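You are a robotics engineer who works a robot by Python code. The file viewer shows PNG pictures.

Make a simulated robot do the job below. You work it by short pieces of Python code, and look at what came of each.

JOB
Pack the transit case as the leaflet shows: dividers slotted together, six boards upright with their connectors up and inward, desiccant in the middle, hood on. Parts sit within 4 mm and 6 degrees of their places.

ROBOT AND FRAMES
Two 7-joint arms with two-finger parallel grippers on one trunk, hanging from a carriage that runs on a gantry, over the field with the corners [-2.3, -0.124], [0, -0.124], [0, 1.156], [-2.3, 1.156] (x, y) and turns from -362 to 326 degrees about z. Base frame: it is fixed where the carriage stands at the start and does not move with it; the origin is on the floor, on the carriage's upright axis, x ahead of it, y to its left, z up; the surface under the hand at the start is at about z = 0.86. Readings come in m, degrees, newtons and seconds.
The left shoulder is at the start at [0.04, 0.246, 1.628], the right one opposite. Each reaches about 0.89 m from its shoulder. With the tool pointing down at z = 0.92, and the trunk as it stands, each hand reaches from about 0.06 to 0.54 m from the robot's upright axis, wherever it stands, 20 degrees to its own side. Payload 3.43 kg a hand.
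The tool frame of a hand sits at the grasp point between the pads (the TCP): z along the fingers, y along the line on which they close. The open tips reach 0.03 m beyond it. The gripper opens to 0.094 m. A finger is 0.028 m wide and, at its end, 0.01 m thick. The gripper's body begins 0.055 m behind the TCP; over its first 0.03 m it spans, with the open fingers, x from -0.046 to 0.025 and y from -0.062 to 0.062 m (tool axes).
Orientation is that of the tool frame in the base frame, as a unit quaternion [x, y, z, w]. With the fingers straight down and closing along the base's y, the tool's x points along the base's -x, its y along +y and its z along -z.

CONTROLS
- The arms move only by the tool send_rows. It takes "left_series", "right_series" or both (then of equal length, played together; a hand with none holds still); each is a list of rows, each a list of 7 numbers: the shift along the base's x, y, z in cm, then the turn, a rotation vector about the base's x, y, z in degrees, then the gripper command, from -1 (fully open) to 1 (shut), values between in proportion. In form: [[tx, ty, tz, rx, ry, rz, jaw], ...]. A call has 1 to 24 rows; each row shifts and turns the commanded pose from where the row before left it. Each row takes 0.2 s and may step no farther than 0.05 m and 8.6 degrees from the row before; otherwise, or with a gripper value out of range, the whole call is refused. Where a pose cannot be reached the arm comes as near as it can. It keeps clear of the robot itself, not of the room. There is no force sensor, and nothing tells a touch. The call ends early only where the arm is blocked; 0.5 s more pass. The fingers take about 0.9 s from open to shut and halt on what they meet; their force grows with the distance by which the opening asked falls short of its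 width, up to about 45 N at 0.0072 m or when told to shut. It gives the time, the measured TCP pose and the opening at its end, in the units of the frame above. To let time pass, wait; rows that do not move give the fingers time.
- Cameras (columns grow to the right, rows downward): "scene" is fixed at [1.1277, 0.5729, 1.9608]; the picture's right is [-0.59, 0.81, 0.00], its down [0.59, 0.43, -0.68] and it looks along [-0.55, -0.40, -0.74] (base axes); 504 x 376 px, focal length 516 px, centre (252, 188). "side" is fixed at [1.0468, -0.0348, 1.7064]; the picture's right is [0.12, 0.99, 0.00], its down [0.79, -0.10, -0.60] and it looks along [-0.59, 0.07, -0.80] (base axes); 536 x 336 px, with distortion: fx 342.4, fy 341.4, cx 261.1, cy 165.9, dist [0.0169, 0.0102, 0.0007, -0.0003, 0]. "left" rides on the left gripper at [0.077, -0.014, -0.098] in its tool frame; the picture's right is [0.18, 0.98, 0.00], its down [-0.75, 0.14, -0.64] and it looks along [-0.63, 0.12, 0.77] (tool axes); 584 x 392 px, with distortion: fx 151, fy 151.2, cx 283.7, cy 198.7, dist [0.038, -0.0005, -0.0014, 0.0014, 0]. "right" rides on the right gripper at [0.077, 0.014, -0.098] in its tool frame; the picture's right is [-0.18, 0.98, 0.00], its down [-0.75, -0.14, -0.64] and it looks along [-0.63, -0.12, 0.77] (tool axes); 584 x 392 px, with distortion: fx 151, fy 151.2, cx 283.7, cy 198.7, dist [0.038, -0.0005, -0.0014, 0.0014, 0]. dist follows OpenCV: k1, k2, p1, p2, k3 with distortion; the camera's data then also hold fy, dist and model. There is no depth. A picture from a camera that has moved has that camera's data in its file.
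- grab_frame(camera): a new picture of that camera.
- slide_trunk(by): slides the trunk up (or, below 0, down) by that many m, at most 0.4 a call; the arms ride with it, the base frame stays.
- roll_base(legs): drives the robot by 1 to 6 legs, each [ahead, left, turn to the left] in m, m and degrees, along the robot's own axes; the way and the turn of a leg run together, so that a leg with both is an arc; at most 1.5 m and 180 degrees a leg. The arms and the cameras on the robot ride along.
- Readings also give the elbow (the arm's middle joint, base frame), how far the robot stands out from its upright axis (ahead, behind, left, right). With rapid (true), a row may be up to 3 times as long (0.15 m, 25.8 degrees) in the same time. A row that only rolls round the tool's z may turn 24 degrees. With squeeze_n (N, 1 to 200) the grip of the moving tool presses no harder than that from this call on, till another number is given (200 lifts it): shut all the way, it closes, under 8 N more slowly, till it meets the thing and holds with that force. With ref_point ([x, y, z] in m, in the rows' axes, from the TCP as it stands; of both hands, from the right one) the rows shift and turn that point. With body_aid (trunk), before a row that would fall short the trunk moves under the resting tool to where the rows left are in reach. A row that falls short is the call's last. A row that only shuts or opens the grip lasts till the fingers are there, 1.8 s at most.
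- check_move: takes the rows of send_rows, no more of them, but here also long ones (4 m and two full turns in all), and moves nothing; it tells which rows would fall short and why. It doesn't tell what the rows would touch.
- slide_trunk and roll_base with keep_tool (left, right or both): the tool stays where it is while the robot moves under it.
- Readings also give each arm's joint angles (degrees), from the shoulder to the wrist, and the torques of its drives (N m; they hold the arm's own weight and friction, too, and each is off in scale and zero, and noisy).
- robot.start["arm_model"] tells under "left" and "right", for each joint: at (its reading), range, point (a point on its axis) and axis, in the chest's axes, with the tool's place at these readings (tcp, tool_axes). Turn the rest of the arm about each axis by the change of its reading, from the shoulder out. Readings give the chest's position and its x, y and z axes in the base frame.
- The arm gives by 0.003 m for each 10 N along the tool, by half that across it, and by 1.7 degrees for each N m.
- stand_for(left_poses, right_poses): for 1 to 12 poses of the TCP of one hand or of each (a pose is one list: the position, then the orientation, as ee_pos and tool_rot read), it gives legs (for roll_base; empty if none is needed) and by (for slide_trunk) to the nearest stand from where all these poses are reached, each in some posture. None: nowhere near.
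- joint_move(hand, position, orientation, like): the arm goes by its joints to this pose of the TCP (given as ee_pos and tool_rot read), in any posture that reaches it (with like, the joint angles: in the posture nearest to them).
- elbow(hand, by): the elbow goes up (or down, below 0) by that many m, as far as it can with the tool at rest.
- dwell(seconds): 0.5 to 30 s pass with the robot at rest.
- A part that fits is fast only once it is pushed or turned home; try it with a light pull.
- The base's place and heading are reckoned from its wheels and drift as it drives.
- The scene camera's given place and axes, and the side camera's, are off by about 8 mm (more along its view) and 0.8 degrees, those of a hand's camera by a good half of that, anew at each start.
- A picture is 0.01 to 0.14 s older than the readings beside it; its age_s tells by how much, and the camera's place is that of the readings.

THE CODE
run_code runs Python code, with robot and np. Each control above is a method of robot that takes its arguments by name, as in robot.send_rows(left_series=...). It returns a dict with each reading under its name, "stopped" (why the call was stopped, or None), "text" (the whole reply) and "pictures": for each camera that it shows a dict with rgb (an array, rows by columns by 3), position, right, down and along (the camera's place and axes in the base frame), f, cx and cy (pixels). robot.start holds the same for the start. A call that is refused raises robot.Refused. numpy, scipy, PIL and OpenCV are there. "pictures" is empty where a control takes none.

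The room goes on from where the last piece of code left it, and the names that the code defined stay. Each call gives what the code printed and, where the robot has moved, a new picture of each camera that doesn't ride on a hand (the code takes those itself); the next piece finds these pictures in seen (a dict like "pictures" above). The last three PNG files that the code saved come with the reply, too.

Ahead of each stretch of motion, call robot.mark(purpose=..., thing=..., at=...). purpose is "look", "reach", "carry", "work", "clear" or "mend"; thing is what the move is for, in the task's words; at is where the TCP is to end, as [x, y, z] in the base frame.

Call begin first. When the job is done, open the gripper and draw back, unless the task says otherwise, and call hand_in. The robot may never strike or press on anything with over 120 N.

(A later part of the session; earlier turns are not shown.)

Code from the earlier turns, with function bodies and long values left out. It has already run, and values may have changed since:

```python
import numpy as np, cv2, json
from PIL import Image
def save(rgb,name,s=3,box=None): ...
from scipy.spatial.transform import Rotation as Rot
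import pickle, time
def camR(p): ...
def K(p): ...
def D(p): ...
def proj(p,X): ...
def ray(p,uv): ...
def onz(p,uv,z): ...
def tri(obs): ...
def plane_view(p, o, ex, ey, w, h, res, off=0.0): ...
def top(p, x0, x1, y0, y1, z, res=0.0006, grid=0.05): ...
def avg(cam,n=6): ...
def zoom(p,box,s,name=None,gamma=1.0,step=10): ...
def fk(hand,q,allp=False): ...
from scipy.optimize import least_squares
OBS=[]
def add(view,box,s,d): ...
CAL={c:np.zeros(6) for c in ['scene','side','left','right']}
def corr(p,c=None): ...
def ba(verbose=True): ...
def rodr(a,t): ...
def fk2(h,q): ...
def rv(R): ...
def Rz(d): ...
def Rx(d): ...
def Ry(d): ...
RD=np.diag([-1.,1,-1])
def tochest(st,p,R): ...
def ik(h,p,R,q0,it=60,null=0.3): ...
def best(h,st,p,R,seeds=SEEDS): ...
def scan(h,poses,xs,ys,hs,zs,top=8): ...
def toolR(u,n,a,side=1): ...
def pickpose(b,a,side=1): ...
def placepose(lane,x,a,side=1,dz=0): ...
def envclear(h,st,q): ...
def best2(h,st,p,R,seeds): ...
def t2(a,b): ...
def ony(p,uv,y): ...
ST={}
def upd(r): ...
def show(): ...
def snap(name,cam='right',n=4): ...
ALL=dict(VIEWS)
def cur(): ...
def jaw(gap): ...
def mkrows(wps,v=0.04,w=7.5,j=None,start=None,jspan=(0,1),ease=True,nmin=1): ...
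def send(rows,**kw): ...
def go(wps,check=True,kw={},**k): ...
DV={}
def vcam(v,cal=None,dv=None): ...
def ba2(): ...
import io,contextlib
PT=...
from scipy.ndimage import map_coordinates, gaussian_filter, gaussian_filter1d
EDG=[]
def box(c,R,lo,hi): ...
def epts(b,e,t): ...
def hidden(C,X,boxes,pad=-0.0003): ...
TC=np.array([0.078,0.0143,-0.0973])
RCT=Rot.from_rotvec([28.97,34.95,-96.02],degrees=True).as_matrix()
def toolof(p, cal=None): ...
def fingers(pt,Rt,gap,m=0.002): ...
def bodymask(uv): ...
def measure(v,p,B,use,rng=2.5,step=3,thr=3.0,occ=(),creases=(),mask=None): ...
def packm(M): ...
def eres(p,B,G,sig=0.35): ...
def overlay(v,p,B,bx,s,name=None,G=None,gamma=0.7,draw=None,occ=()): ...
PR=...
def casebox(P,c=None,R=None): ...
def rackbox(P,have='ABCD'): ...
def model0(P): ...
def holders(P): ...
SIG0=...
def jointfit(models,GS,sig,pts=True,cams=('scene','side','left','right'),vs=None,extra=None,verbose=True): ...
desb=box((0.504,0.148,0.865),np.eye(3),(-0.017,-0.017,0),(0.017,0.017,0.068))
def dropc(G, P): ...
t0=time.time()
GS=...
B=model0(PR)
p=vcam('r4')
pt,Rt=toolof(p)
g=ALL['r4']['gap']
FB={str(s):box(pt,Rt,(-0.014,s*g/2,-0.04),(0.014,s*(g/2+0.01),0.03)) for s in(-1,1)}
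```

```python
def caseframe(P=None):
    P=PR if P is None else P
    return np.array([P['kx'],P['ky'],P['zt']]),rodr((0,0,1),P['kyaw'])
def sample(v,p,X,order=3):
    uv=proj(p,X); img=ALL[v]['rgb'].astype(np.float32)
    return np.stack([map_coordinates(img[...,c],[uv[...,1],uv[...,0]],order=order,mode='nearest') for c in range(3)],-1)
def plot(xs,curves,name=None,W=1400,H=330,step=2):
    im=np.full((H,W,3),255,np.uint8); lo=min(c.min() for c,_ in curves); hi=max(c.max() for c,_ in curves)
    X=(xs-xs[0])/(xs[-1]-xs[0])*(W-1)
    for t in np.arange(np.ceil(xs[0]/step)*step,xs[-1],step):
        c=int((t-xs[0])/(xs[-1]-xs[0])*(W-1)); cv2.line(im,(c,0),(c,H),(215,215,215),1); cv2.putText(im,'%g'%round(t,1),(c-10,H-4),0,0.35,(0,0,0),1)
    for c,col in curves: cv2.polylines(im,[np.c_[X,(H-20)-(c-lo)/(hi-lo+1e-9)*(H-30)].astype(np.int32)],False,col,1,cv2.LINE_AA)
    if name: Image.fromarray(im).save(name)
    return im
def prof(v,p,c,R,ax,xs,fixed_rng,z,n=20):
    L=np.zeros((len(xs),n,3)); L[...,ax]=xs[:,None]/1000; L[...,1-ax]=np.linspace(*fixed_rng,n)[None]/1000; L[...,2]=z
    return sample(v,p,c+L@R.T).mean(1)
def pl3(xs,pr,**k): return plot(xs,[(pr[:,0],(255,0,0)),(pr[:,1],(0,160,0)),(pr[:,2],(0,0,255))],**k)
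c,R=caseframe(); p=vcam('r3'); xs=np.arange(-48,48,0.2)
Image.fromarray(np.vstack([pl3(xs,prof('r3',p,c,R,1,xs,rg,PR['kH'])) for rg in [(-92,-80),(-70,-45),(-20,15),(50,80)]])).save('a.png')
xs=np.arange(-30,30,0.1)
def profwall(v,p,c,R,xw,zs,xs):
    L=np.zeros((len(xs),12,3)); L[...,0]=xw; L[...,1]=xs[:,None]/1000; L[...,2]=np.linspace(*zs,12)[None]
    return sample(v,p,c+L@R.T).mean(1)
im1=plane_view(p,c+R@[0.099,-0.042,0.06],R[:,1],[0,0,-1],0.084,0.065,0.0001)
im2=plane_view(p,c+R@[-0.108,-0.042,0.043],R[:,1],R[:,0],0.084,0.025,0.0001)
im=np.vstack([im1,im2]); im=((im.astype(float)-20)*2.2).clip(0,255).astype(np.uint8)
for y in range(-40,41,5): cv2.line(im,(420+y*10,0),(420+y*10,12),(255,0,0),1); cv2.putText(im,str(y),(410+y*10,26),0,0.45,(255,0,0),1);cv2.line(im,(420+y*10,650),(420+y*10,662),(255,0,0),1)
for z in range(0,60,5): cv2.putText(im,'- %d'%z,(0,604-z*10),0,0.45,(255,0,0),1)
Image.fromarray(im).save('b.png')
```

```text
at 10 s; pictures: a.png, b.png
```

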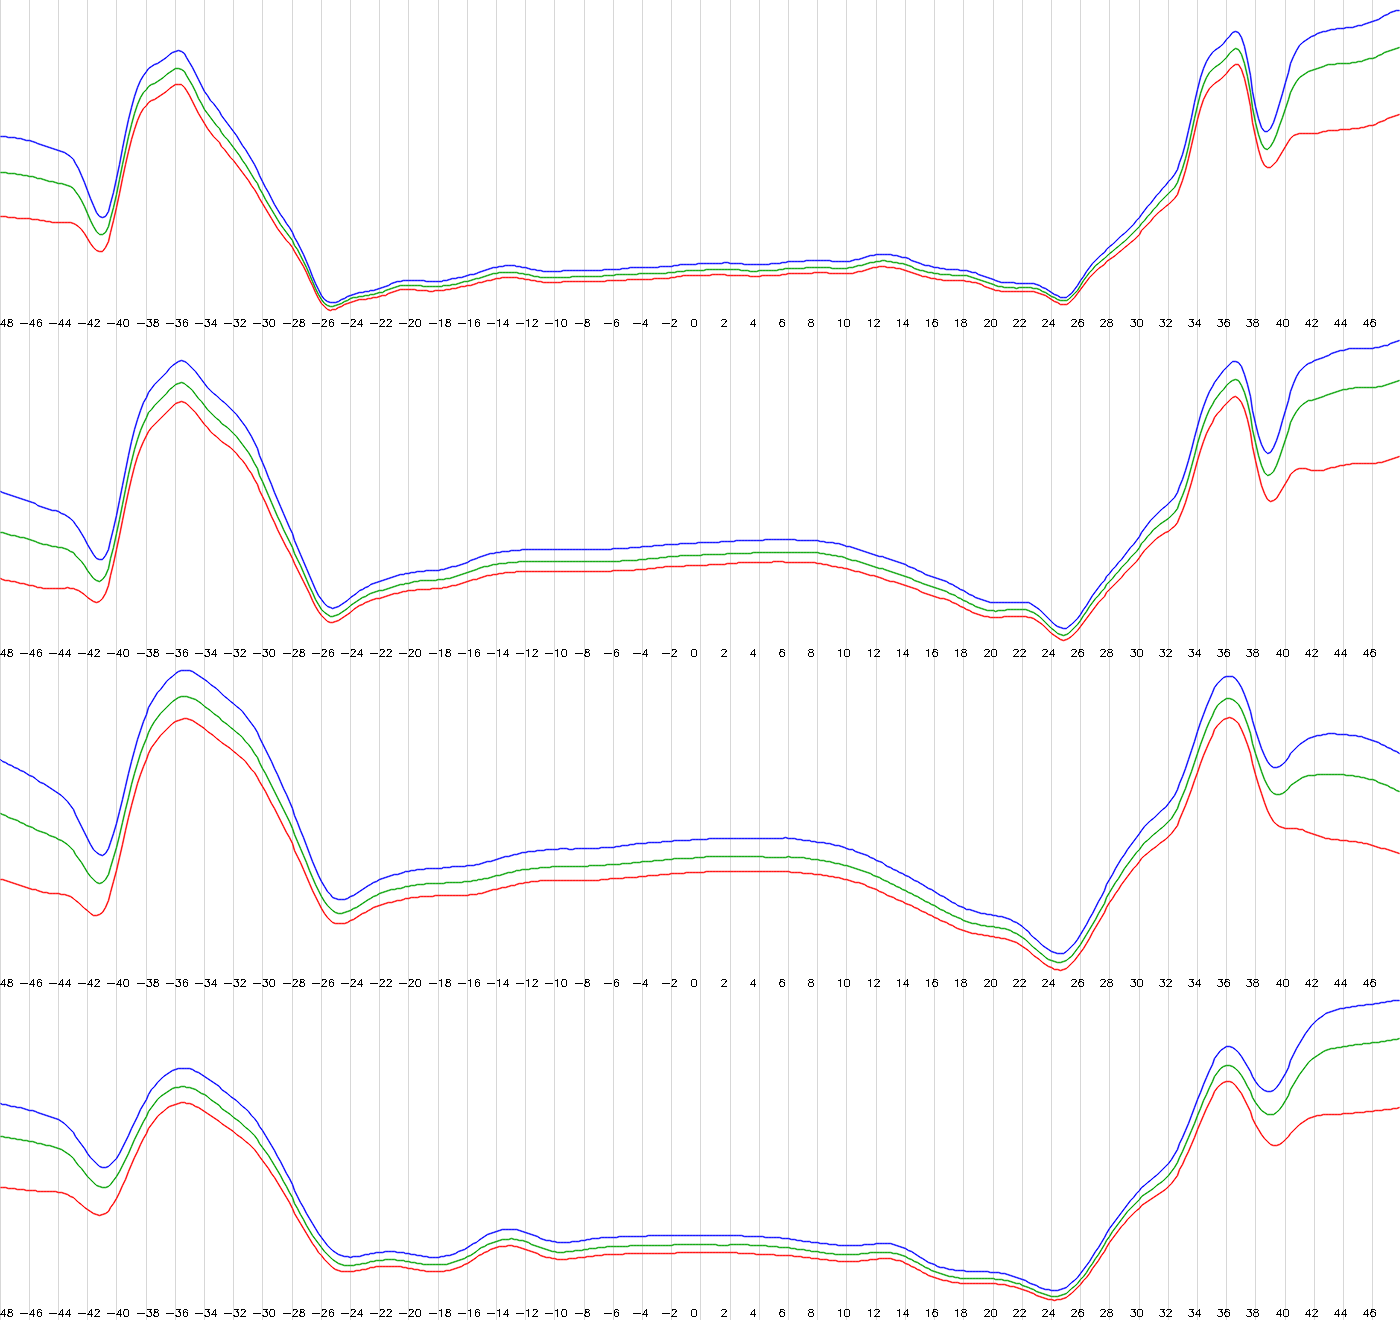

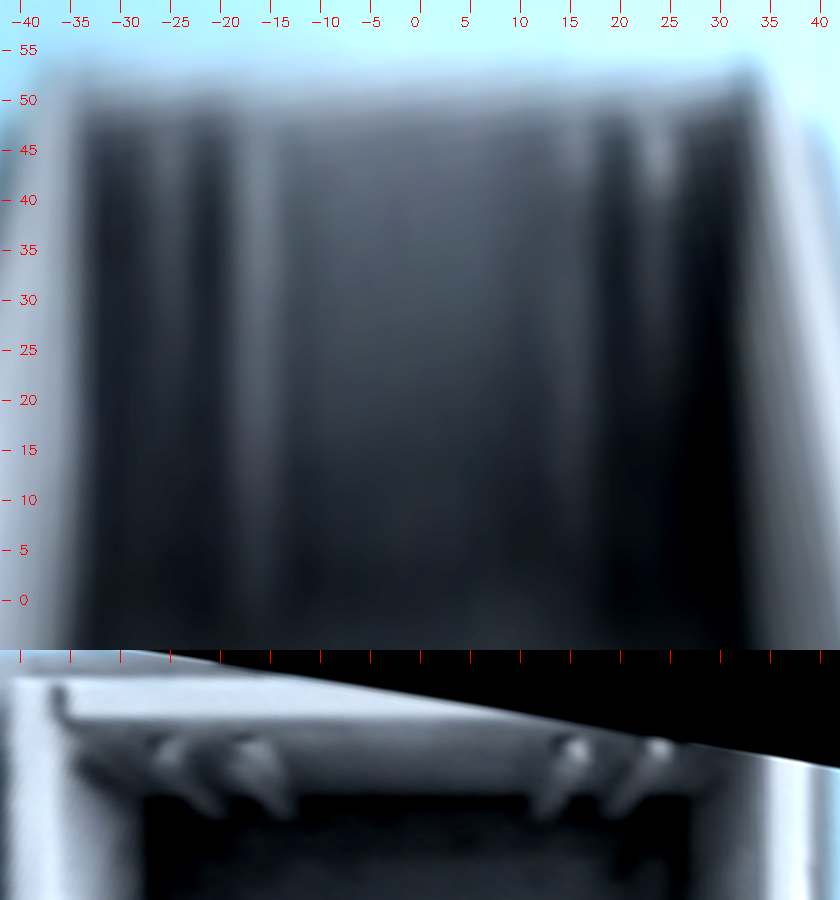

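```python
import inspect
CHW=[1.0]
_src='''
def measure(v,p,B,use,rng=2.5,step=3,thr=3.0,occ=(),creases=(),mask=None,chw=1.0):
    img=gaussian_filter(ALL[v]['rgb'].astype(np.float32),(0.3,0.3,0)); H,W=img.shape[:2]; C=p['position']; out=[]
    from scipy.ndimage import spline_filter
    co=[spline_filter(img[...,c],3) for c in range(3)]
    hand=ALL[v]['cam']=='right'; occ=list(occ)
    if hand: occ+=fingers(*toolof(p),ALL[v].get('gap',0.094))
    for nm in use:
        b=B[nm]; o=b[1].T@(C-b[0])
        for e,(ax,a0,s0,a1,s1) in enumerate(EDG):
            f0=s0*o[a0]>b[2][a0]; f1=s1*o[a1]>b[2][a1]
            if not(f0!=f1 or (f0 and f1 and nm in creases)): continue
            tt=np.linspace(-1,1,200); uv=proj(p,epts(b,e,tt)); ok=(uv[:,0]>4)&(uv[:,0]<W-5)&(uv[:,1]>4)&(uv[:,1]<H-5)
            if ok.sum()<3: continue
            tt=tt[ok]; s=np.r_[0,np.cumsum(np.linalg.norm(np.diff(uv[ok],axis=0),axis=1))]
            if s[-1]<6: continue
            t=np.interp(np.arange(2.5,s[-1]-2.5,step),s,tt); X=epts(b,e,t); uv=proj(p,X)
            d=proj(p,epts(b,e,t+1e-3))-uv; d/=np.linalg.norm(d,axis=1,keepdims=True); n=np.c_[-d[:,1],d[:,0]]
            ok=~hidden(C,X,list(B.values())+occ)
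            if hand: ok&=~bodymask(uv)
            if mask is not None: ok&=~mask(uv)
            if not ok.any(): continue
            t,uv,d,n=t[ok],uv[ok],d[ok],n[ok]
            ss=np.arange(-rng-1,rng+1.01,0.25); G=uv[:,None,None]+ss[None,:,None,None]*n[:,None,None]+np.array([-1,0,1.])[None,None,:,None]*d[:,None,None]
            pr=np.stack([map_coordinates(co[c],[G[...,1],G[...,0]],order=3,mode='nearest',prefilter=False).mean(2) for c in range(3)],-1)
            g=np.gradient(pr,0.25,axis=1); lum=g.mean(-1,keepdims=True); g=np.sqrt(lum[...,0]**2+chw*((g-lum)**2).mean(-1))
            for i in range(len(t)):
                gi=g[i]; pk=[k for k in range(4,len(ss)-4) if gi[k]>=gi[k-1] and gi[k]>gi[k+1] and gi[k]>thr]
                if not pk: continue
                k=max(pk,key=lambda k:gi[k]*np.exp(-(ss[k]/rng)**2)); den=gi[k-1]-2*gi[k]+gi[k+1]; off=ss[k]+0.25*0.5*(gi[k-1]-gi[k+1])/den
                out.append((nm,e,t[i],*(uv[i]+off*n[i]),*n[i],gi[k]))
    return out
'''
exec(_src)
PR.update(kW=0.0387,ky=PR['ky']-0.0008,lw=0.0058,kL=0.1046,cT=0.002,dT=0.0018,Clean=0.01,Dlean=0.02)
for it,rng in enumerate([1.25,1.25]):
    B=model0(PR); GS={}
    for v in ['s0','d0','l0','r0','r1','r2','r3','r4']:
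        occ=holders(PR)+[desb]; mask=None
        if v=='l0': mask=lambda uv: uv[:,1]>152
        GS[v]=dropc(packm(measure(v,vcam(v),B,[k for k in B if k!='floor'],rng,occ=occ,creases=('wxm','wxp','wyp') if v in('r3',) else (),mask=mask,chw=2)),PR)
    jointfit({v:model0 for v in GS},GS,SIG0,verbose=it==1)
B=model0(PR)
overlay('r3',vcam('r3'),B,(190,0,380,250),6,'a.png',GS['r3'])
overlay('l0',vcam('l0'),B,(110,0,260,220),6,'b.png',GS['l0'])
pt,Rt=toolof(vcam('r4')); print(pt,np.degrees(rv(Rt@RD.T)))
```

```text
cost 278.95575791319686 2472
scene [-4.6 -3.7 -0.4] [ 0.55 -0.15 -0.3 ] [3.7 3.9 3. ]
side [1.5 4.2 2.2] [0.02 0.16 0.45] [3.2 3.5 2.6]
left [-0.1  4.9 -5.4] [ 0.16 -0.06 -0.25] [2.2 2.4 2.3]
right [ 0.7 -4.   5.5] [0.39 0.02 0.28] [1.2 1.7 1.9]
l0 [ 0.1 -0.   3. ] [ 0.23 -0.12 -0.15]
r0 [-2.1  3.5  3.3] [-0.19  0.   -0.26]
r1 [ 0.5 -0.4 -0.7] [-0.04  0.01 -0.08]
r2 [-0.5  0.7  0.5] [-0.04 -0.14  0.1 ]
r3 [ 0.  -0.8 -1. ] [-0.04  0.   -0.07]
r4 [0.1 0.3 0.4] [0.16 0.02 0.1 ]
zt 0.8654(2.3), kx 0.4744(1.2), ky 0.0678(1.2), kyaw -0.0159(2.3), kL 0.1044(0.3), kW 0.0386(0.1), kH 0.0483(0.4), kw 0.0039(0.1), lw 0.0048(0.2), lz1 0.0394(0.7), lz0 0.0312(0.5), px 0.7172(1.4), py -0.0213(1.4), pyaw 0.0042(2.7), pL 0.0589(0.2), pW 0.0992(0.3), pH 0.0038(0.5), dL 0.0988(0.3), dH 0.0563(0.3), dT 0.0015(0.1), cL 0.0321(0.2), cH 0.0559(0.4), cT 0.0027(0.2), Ax 0.7174(1.4), Ay -0.0887(1.5), Ayaw 0.0046(2.5), Alean 0.0024(5.7), Bx 0.7175(1.4), By -0.0436(1.4), Byaw 0.0037(2.3), Blean 0.0022(5.1), Cx 0.7173(1.4), Cy 0.0001(1.5), Cyaw 0.0203(6.0), Clean 0.0297(12.2), Dx 0.7174(1.4), Dy 0.0457(1.5), Dyaw 0.0107(4.2), Dlean 0.0457(11.2)
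[ 0.70961244 -0.04444822  0.98590426] [-0.08005914  0.54697392  0.18762119]
at 10 s; pictures: a.png, b.png
```

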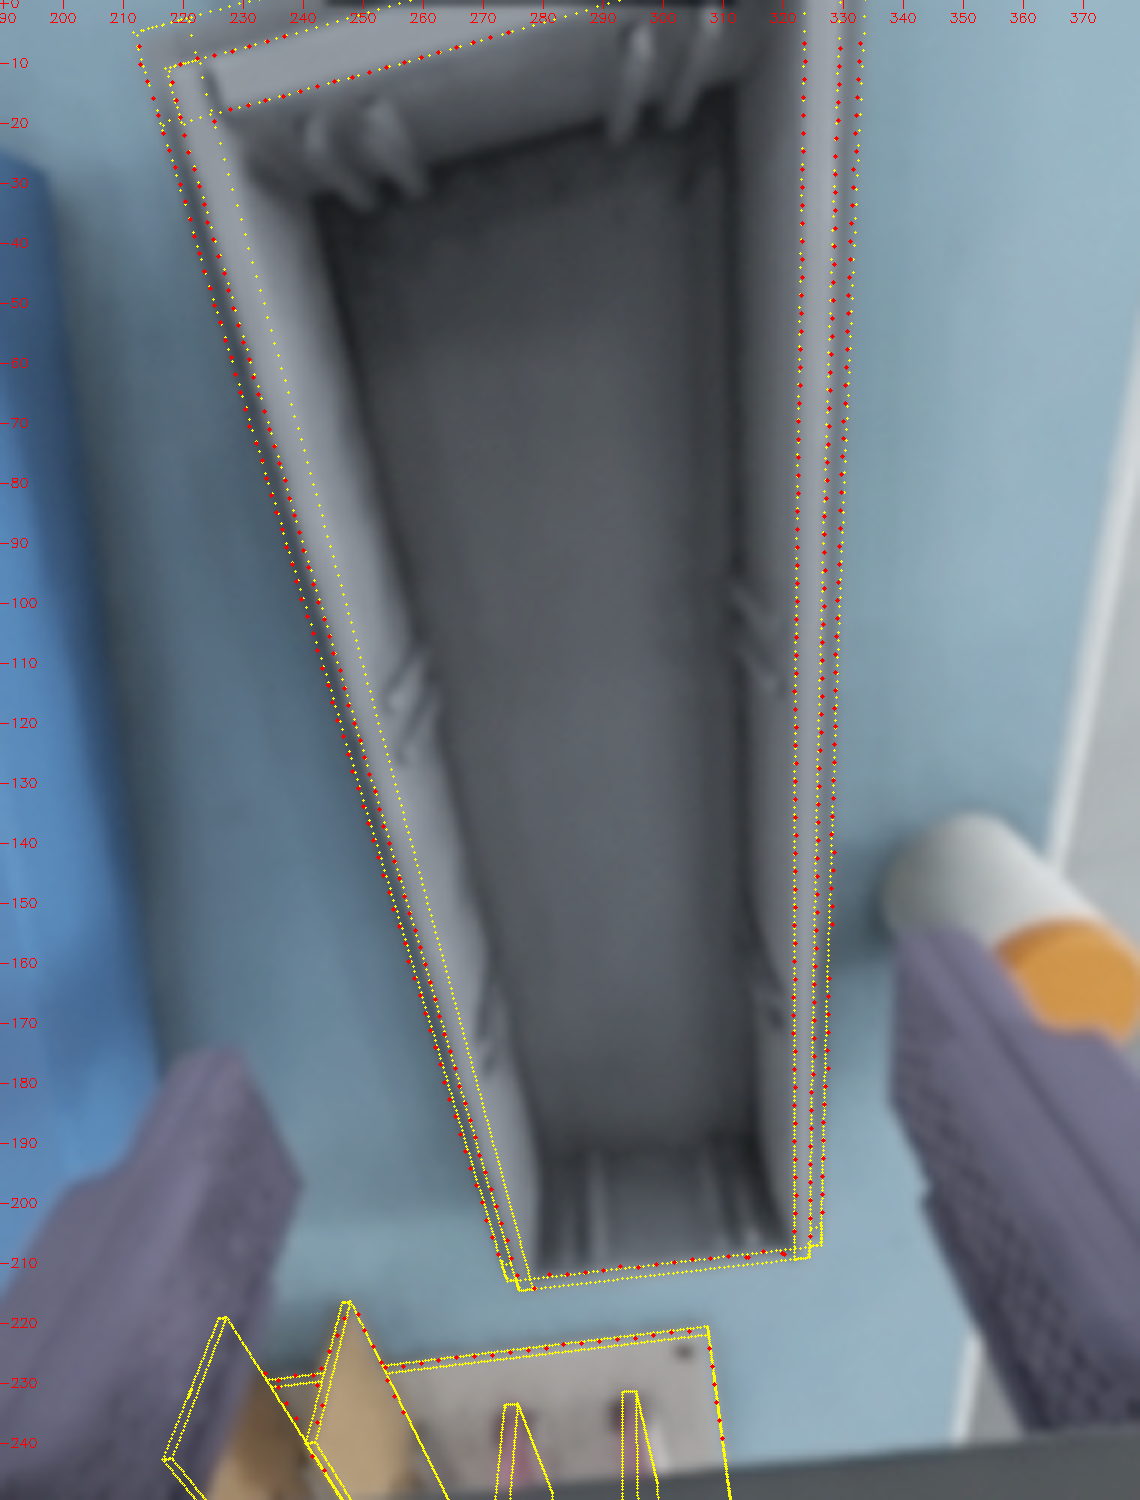

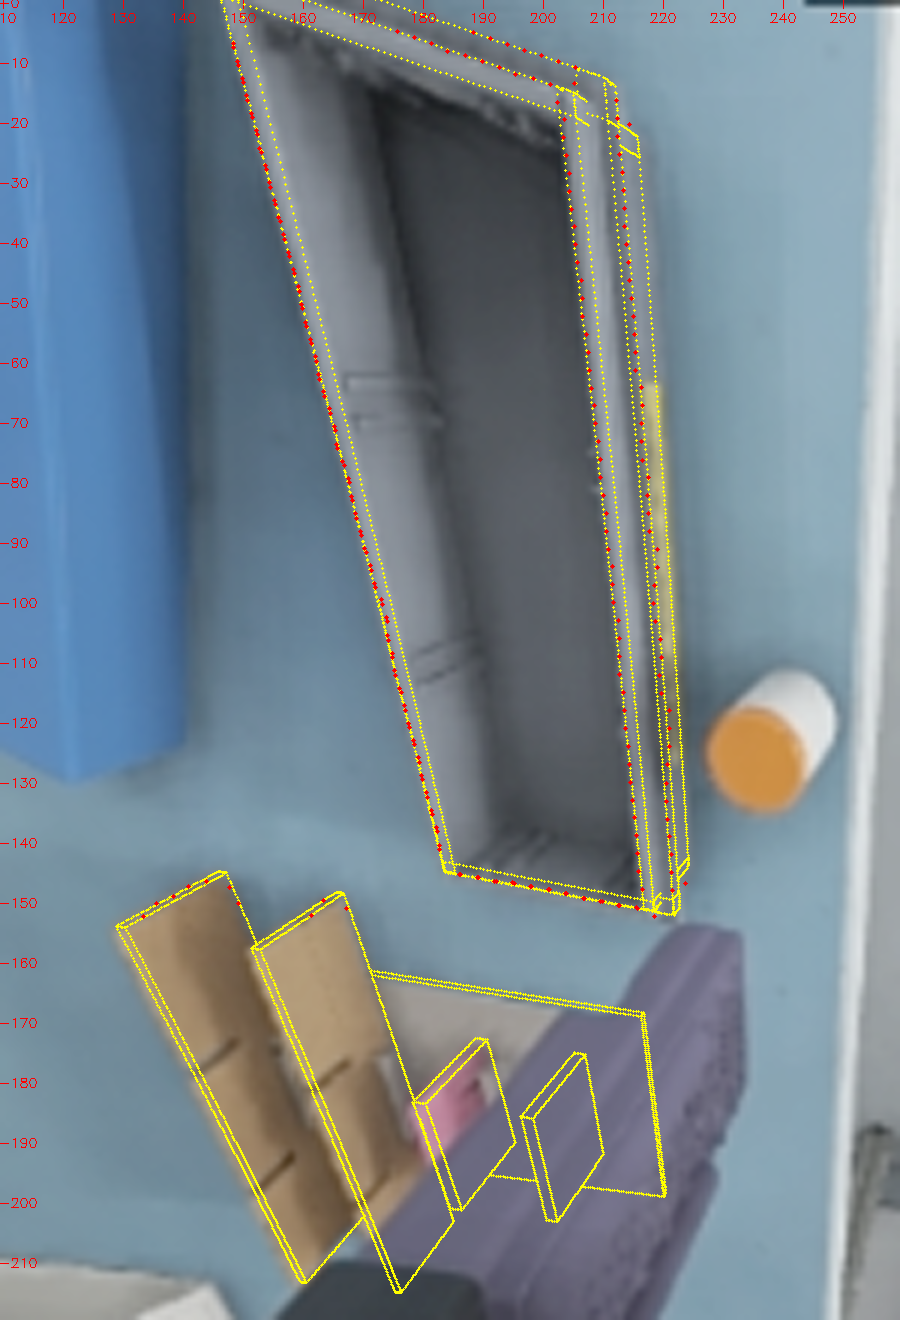

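```python
LOG=[]
def camtool(name):
    return toolof(vcam(name))
def step(frm,wps,**k):
    rows=mkrows(wps,start=frm,**{a:b for a,b in k.items() if a!='kw'})
    p0,R0=cur(); r=send(rows,**k.get('kw',{})); p,R=cur()
    d=np.array(rows)[:,:3].sum(0)*10
    print('n',len(rows),'asked',np.round(d,1),'read',np.round((p-p0)*1000,1),'pos',p,'rot err',np.round(np.degrees(rv(R@wps[-1][1].T)),2),'gap',ST['right_finger_gap'],'q',ST['right_joint angles'],'tq',ST['right_joint torques'])
    LOG.append((d,p0,p))
    return r
def locate(v,B,use,creases=(),rngs=(3,2,1.25),occ=(),flt=None,st=0.0015,sr=0.2,mask=None,chw=2,verbose=True):
    DV[v]=np.zeros(6)
    for rng in rngs:
        G=packm(measure(v,vcam(v),B,use,rng,occ=occ,creases=creases,mask=mask,chw=chw))
        if flt: G=flt(G,PR)
        f=lambda d: np.r_[eres(vcam(v,None,d),B,G),d[:3]/st,d[3:]/np.radians(sr)]
        r=least_squares(f,DV[v],x_scale=0.001); DV[v]=r.x
    GS[v]=G; pt,Rt=camtool(v)
    if verbose: print(v,'dv',np.round(r.x[:3]*1000,1),np.round(np.degrees(r.x[3:]),2),'sd',np.round(np.sqrt(np.diag(np.linalg.inv(r.jac.T@r.jac)))[:3]*1000,1),'cost %.1f/%d'%(r.cost,len(r.fun)),'tool',np.round(pt,4),np.round(np.degrees(rv(Rt@RD.T)),2))
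    return pt,Rt
B=model0(PR)
frm=locate('r4b',B,['plate','A','B','C','D'],occ=holders(PR),flt=dropc)
robot.mark(purpose='reach',thing='long divider',at=[0.7175,-0.0436,0.9435])
step(frm,[((0.7175,-0.0436,0.9437),Rz(0.2)@RD)],j=jaw(0.022),v=0.02)
snap('r5'); frm=locate('r5',B,['plate','A','B','C','D'],occ=holders(PR),flt=dropc)
p=vcam('r5'); pt,Rt=frm; g=ALL['r5']['gap']
FB={str(s):box(pt,Rt,(-0.014,s*g/2,-0.04),(0.014,s*(g/2+0.01),0.03)) for s in(-1,1)}
overlay('r5',p,{**B,**FB},(170,0,400,260),5.5,'a.png',GS['r5'])
```

```text
r4b dv [0.3 0.5 0.8] [0.17 0.08 0.07] sd [0.4 0.3 0.2] cost 15.8/352 tool [ 0.7093 -0.0445  0.9859] [-0.1   0.5   0.14]
n 4 asked [  8.2   0.9 -42.2] read [ 10.5   2.3 -39.8] pos [ 0.7192 -0.0436  0.9438] rot err [-0.34 -0.   -0.09] gap 0.0214 q [23.4, 26.1, 39.5, 40.8, -12.3, -74.7, 0.7] tq [13.65, 14.82, 0.18, 8.02, 0.17, -0.06, 0.07]
r5 dv [-0.6  0.1  0.3] [0.14 0.1  0.12] sd [0.3 0.2 0.1] cost 34.0/409 tool [ 0.7187 -0.0425  0.944 ] [-0.01  0.08  0.17]
at 12 s; pictures: scene, side, a.png
```

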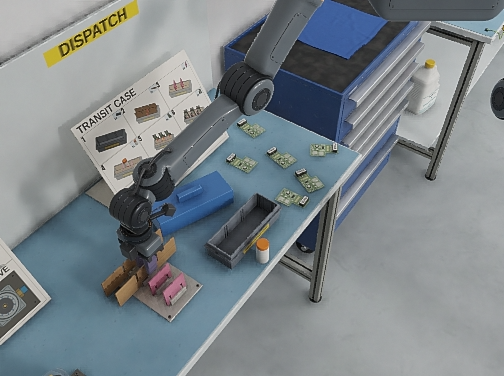

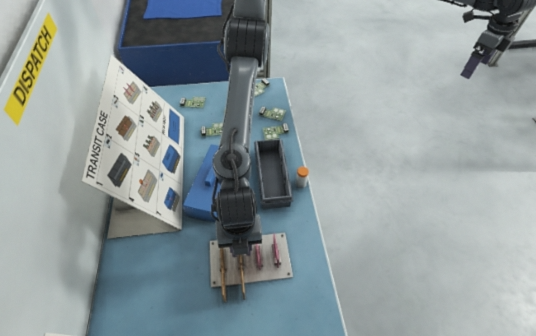

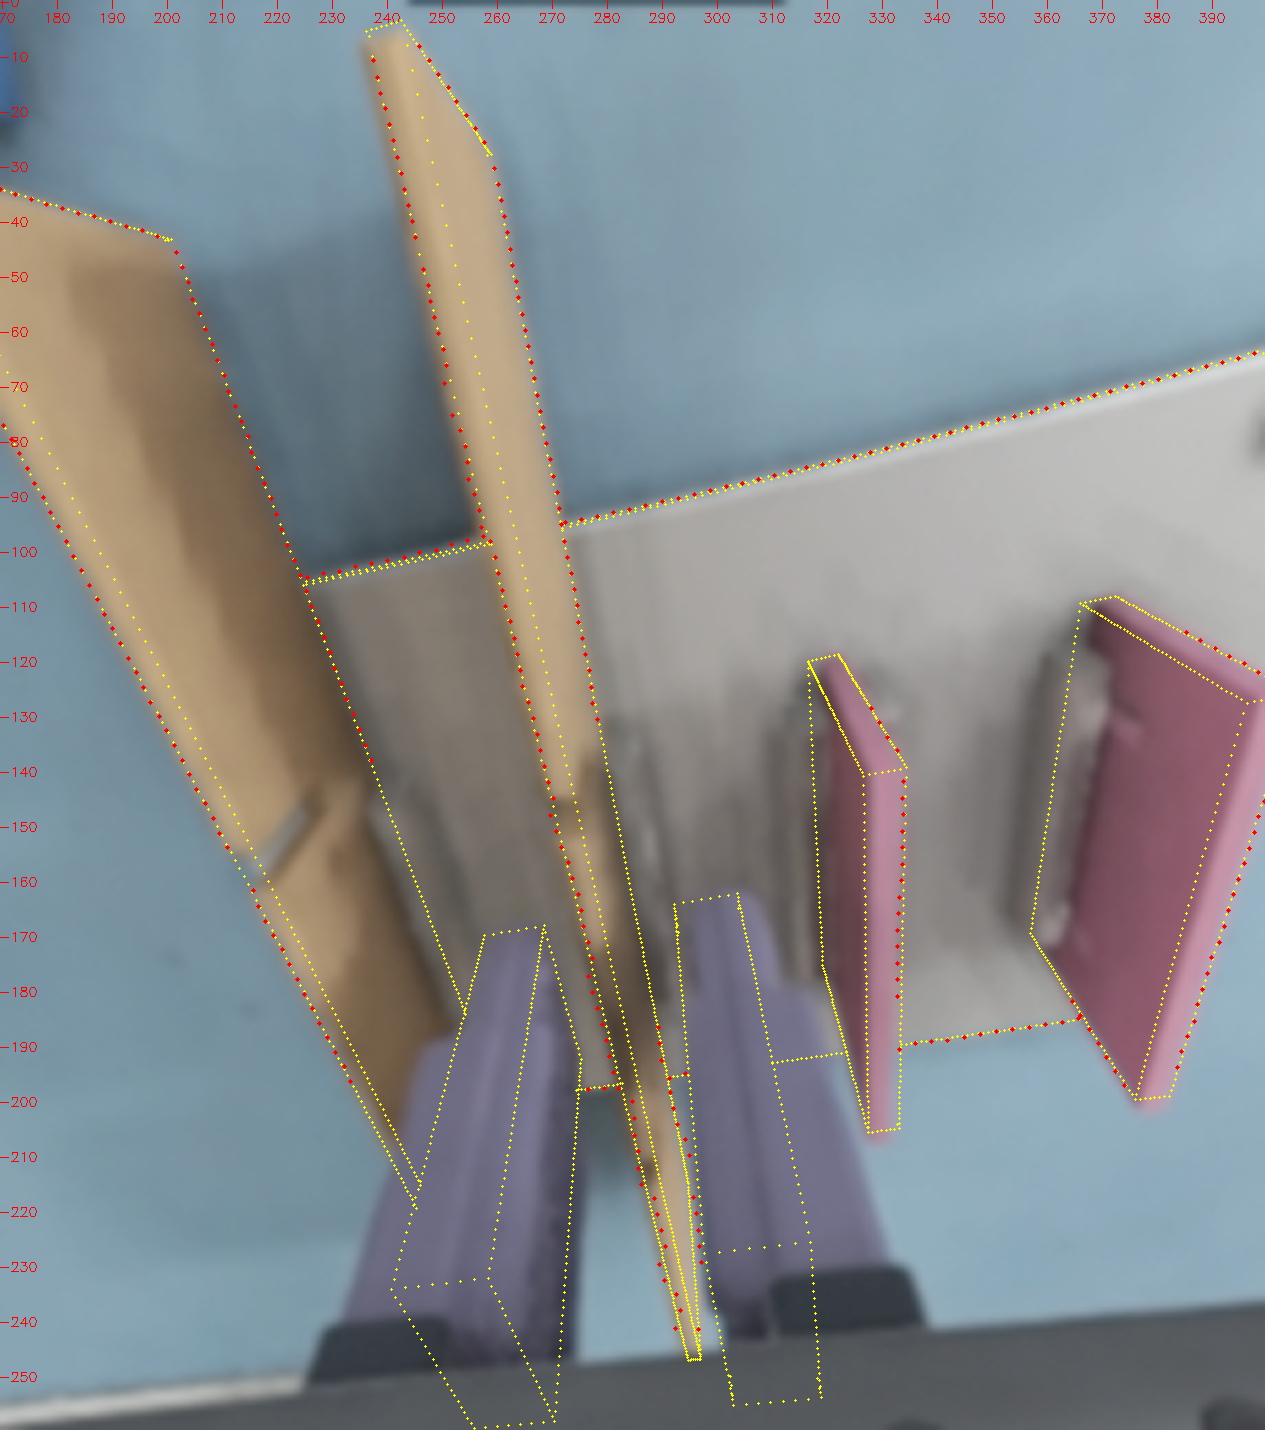

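```python
r=send([[-0.1,-0.2,0,0,0,0,jaw(0.014)],[0,0,0,0,0,0,1.0]],squeeze_n=30); show()
snap('r6'); frm=locate('r6',B,['plate','A','C','D'],occ=holders(PR),flt=dropc)
p=vcam('r6'); pt,Rt=frm; g=0.004
FB={str(s):box(pt,Rt,(-0.014,s*g/2,-0.04),(0.014,s*(g/2+0.01),0.03)) for s in(-1,1)}
overlay('r6',p,{**B,**FB},(200,0,370,260),5.5,'a.png',GS['r6'])
zoom(ALL['r6'],(240,130,330,255),10,'b.png',0.8)
```

```text
{'t': 13.3, 'stopped': None, 'right_ee_pos': [0.718, -0.046, 0.9435], 'right_tool_rot': [-0.001, 1.0, 0.0, 0.003], 'right_finger_gap': 0.0026, 'right_joint angles': [22.9, 26.0, 40.2, 41.4, -12.7, -74.7, 0.6], 'right_joint torques': [13.54, 14.88, 0.66, 7.77, 0.08, -0.12, 0.03], 'robot x, y, heading': [0.0001, 0.252, 35.0], 'chest position': [-0.0012, 0.2488, 1.5187]}
r6 dv [-0.   1.6  1.4] [0.09 0.21 0.15] sd [0.3 0.3 0.2] cost 21.1/295 tool [ 0.7179 -0.0453  0.944 ] [ 0.12 -0.1   0.17]
at 13 s; pictures: scene, side, a.png, b.png
```

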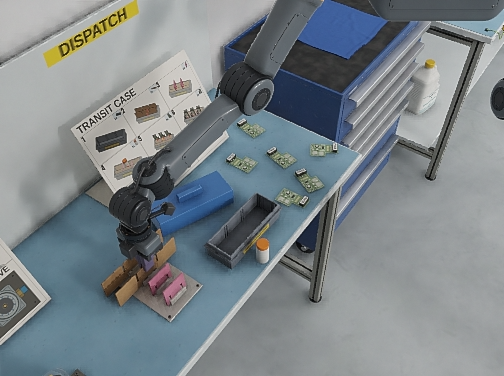

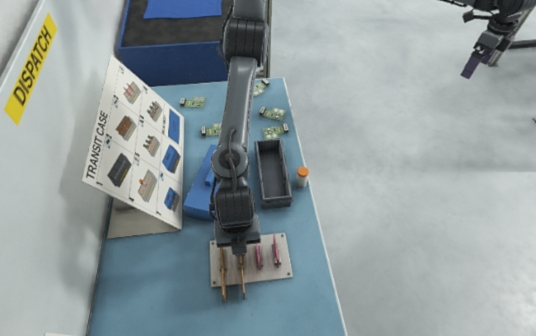

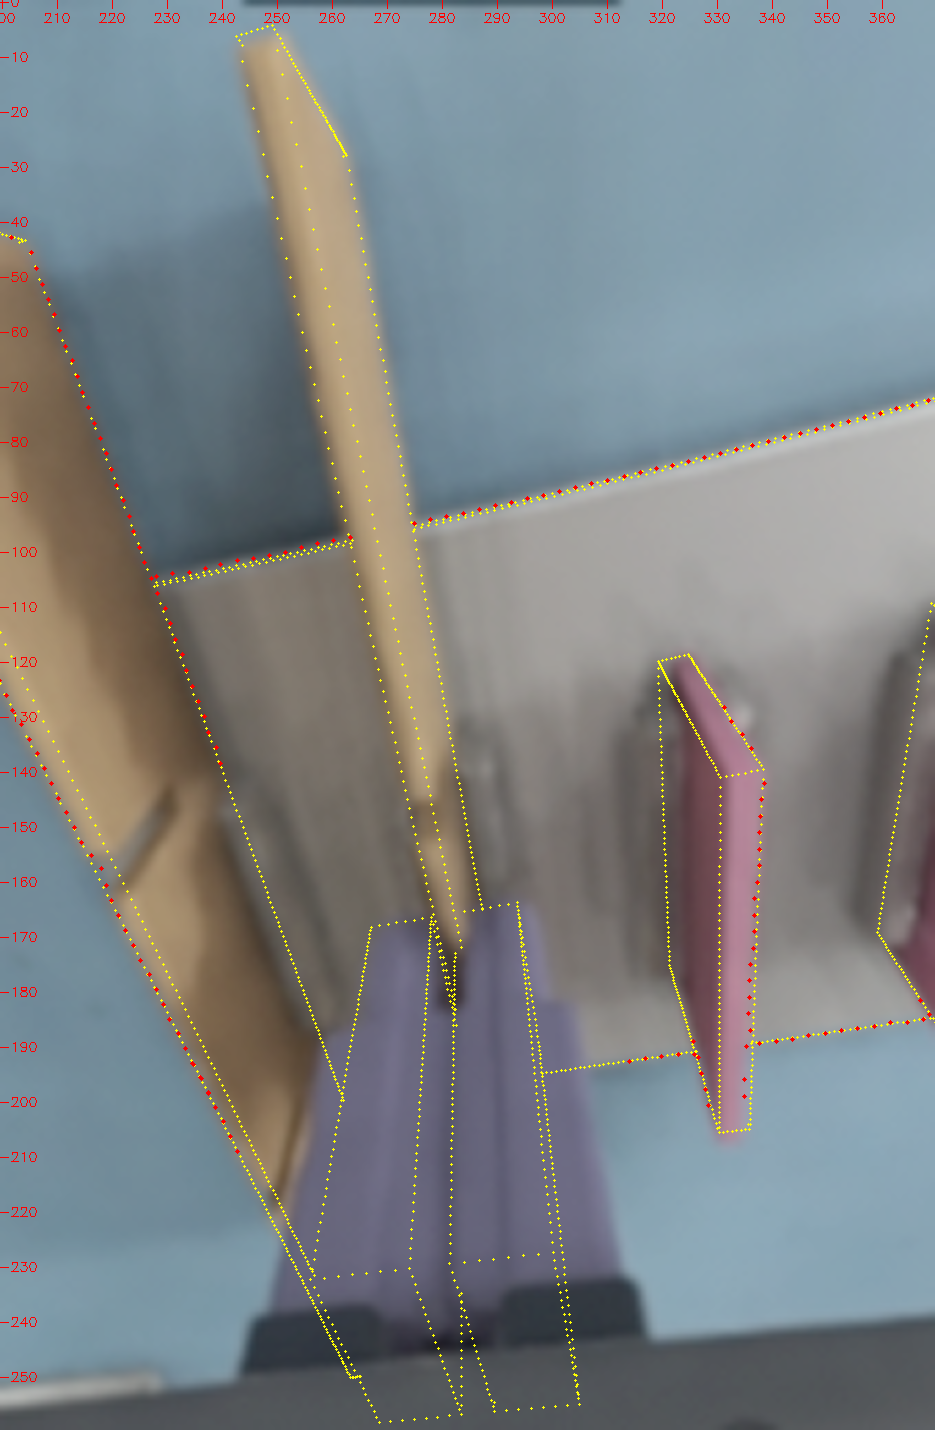

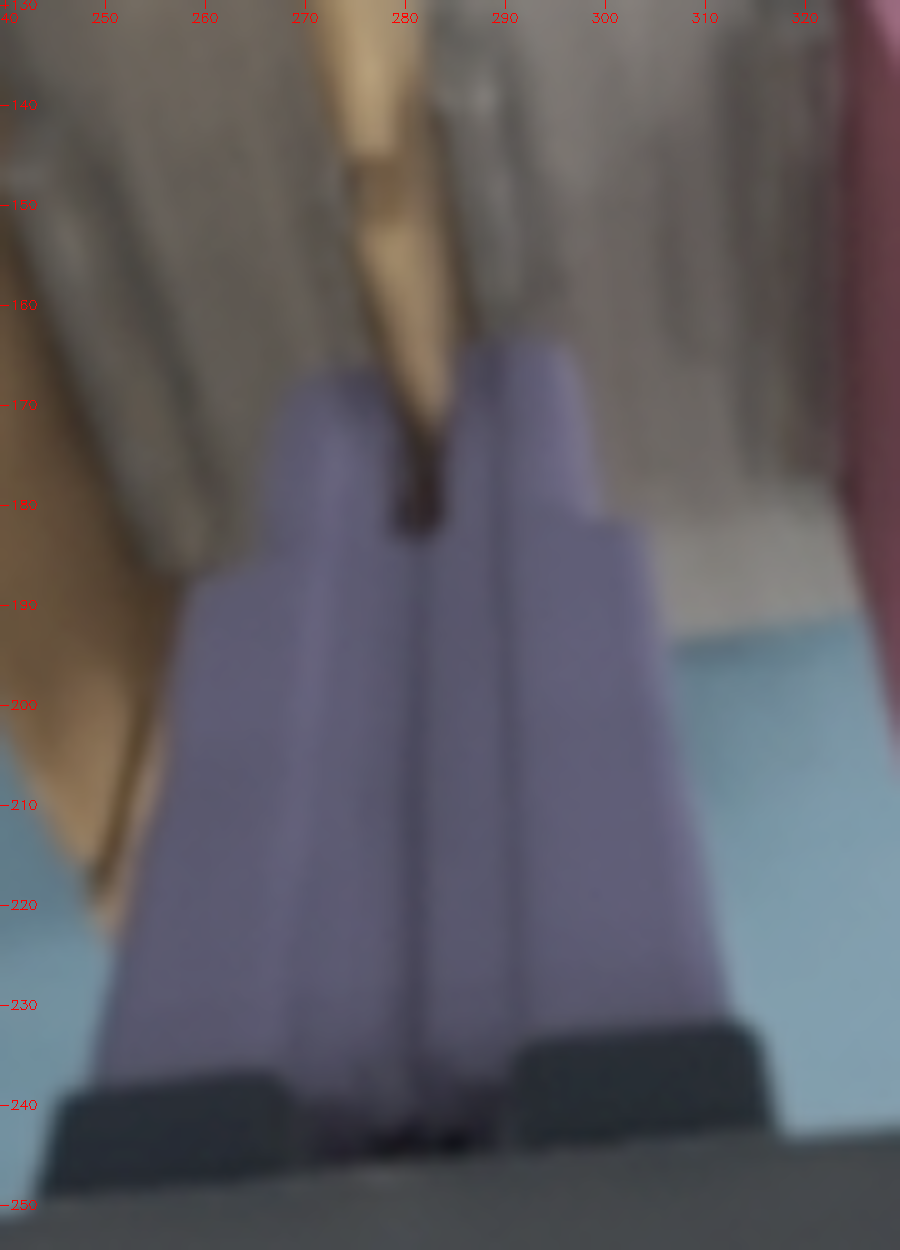

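```python
def inhand(frm,c,R): return frm[1].T@(np.asarray(c)-frm[0]),frm[1].T@R
def toolfor(H,c,R):
    Rt=R@H[1].T; return np.asarray(c)-Rt@H[0],Rt
def rackpose(n): return np.array([PR[n+'x'],PR[n+'y'],PR['zt']+PR['pH']]),rodr((0,0,1),PR[n+'yaw'])@rodr((1,0,0),PR[n+'lean'])
HB=inhand(frm,*rackpose('B')); print(HB[0],np.degrees(rv(HB[1]@RD)))
GY=0.0201
c,R=caseframe()
tg=toolfor(HB,c+R@[0,-GY,PR['kH']+0.008],R); print(tg[0])
robot.mark(purpose='carry',thing='long divider',at=[0.4744,0.046,0.944])
p0=frm[0]
wps=[(p0+[0,0,0.035],frm[1]),(p0+[-0.002,0,0.068],frm[1]),(p0+[-0.04,0.012,0.082],frm[1]),(tg[0]+[0.03,-0.008,0.024],tg[1]),tg]
step(frm,wps,v=0.03)
snap('r7');snap('s7','scene');snap('d7','side')
zoom(ALL['r7'],(190,0,400,250),5.5,'a.png',0.7)
```

```text
[0.00056    0.00155314 0.07483388] [-0.00196789  0.09798447 -0.03986714]
[0.47447105 0.04612373 0.99649172]
n 13 asked [-243.4   91.4   52.4] read [-242.1   90.6   50.5] pos [0.4759 0.0446 0.994 ] rot err [-0.46 -0.36  0.15] gap 0.0029 q [-9.3, -12.0, 45.6, 110.3, -22.4, -95.1, 11.3] tq [4.72, 3.85, -0.25, 8.56, 0.12, -0.12, 0.04]
at 16 s; pictures: scene, side, a.png
```

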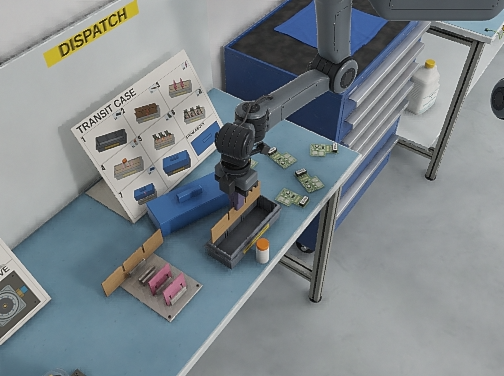

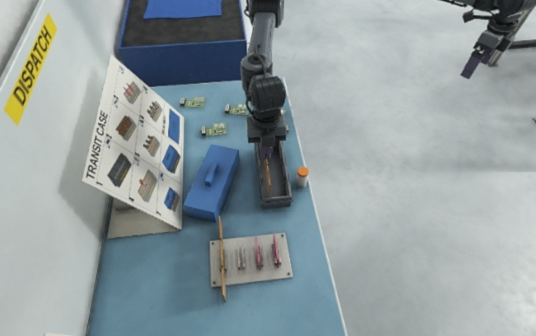

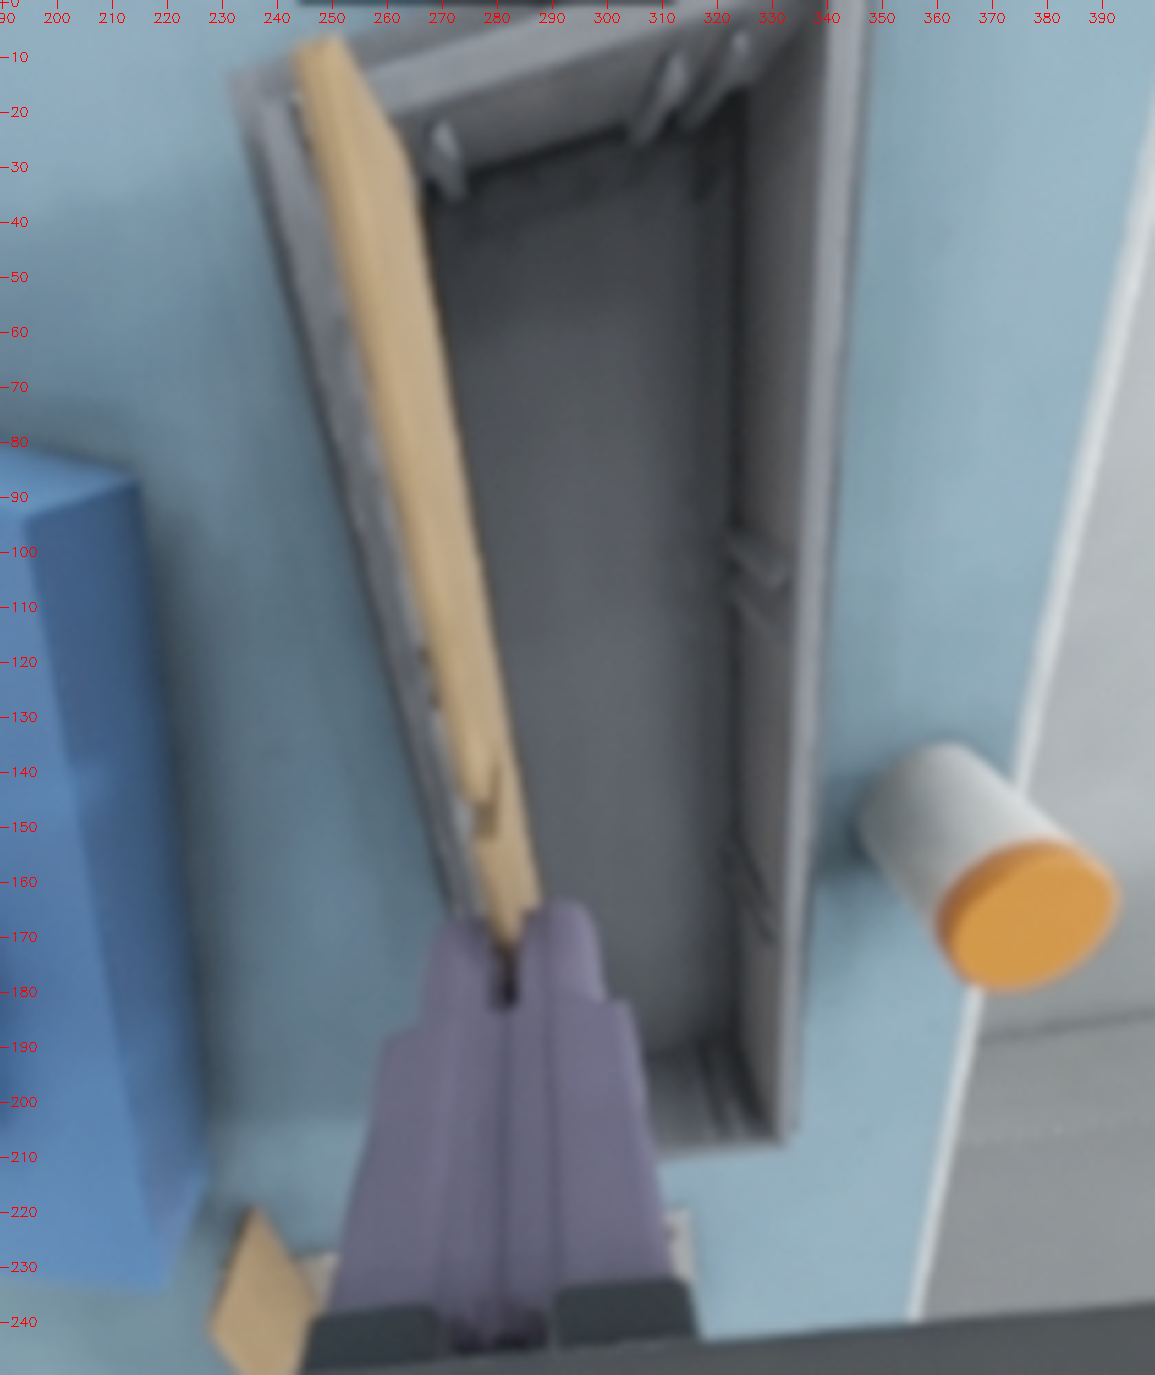

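```python
def divbox(c,R,k='d'): return box(c,R,(-PR[k+'L'],-PR[k+'T'],0),(PR[k+'L'],PR[k+'T'],PR[k+'H']))
def held(frm,H): return frm[0]+frm[1]@H[0],frm[1]@H[1]
def fitheld(v,H,mk,other,rngs=(2,1.25),sig=(.001,.0004,.001,.3,.5,.3),flt=None,creases=(),chw=2,verbose=True,mask=None):
    p=vcam(v); frm=toolof(p); d=np.zeros(6); sig=np.array(sig,float); sig[3:]=np.radians(sig[3:])
    Hd=lambda d:(H[0]+H[1]@d[:3],H[1]@Rot.from_rotvec(d[3:]).as_matrix())
    for rng in rngs:
        Bh=mk(*held(frm,Hd(d))); G=packm(measure(v,p,{**other,**Bh},list(Bh),rng,creases=creases,chw=chw,mask=mask))
        if flt: G=flt(G,PR)
        r=least_squares(lambda d:np.r_[eres(p,mk(*held(frm,Hd(d))),G),d/sig],d,x_scale=0.001); d=r.x
    if verbose: print('held d',np.round(d[:3]*1000,2),np.round(np.degrees(d[3:]),2),'cost %.1f/%d'%(r.cost,len(r.fun)))
    return Hd(d),G
def incase(X):
    c,R=caseframe(); return (np.asarray(X)-c)@R
def report(frm,H,L):
    c,R=held(frm,H); print('ends in case mm',np.round(incase([c-R[:,0]*L,c+R[:,0]*L])*1000,1).tolist(),'rot',np.round(np.degrees(rv(caseframe()[1].T@R)),2))
CB=casebox(PR); CU=[k for k in CB if k!='floor']
mkd=lambda c,R:{'H':divbox(c,R)}
DV['r7']=np.zeros(6)
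frm=locate('r7',{**CB,**mkd(*held(camtool('r7'),HB))},CU,creases=('wxm','wxp','wyp'),rngs=(2,1.5,1.25),flt=dropc,occ=[desb])
H2,G=fitheld('r7',HB,mkd,CB)
report(frm,HB,PR['dL']);report(frm,H2,PR['dL'])
Bs={**CB,**mkd(*held(frm,H2))}
overlay('r7',vcam('r7'),Bs,(220,0,360,220),6.5,'a.png',{**GS['r7'],**G})
Image.fromarray(np.hstack([overlay('d7',vcam('d7'),Bs,(245,130,300,215),12),zoom(ALL['d7'],(245,130,300,215),12,None,0.7)])).save('b.png')
overlay('s7',vcam('s7'),Bs,(195,175,290,275),12,'c.png')
```

```text
r7 dv [-0.5  0.8  0. ] [ 0.03  0.15 -0.1 ] sd [0.4 0.6 0.2] cost 22.0/350 tool [0.4767 0.0451 0.9946] [-0.41 -0.3  -0.88]
held d [ 0.32  0.54 -0.24] [ 0.05  0.13 -0.11] cost 4.2/107
ends in case mm [[-96.2, -21.8, 54.1], [101.3, -21.5, 54.8]] rot [-0.41 -0.21  0.07]
ends in case mm [[-95.9, -21.0, 54.0], [101.6, -21.2, 54.3]] rot [-0.36 -0.08 -0.04]
at 16 s; pictures: a.png, b.png, c.png
```

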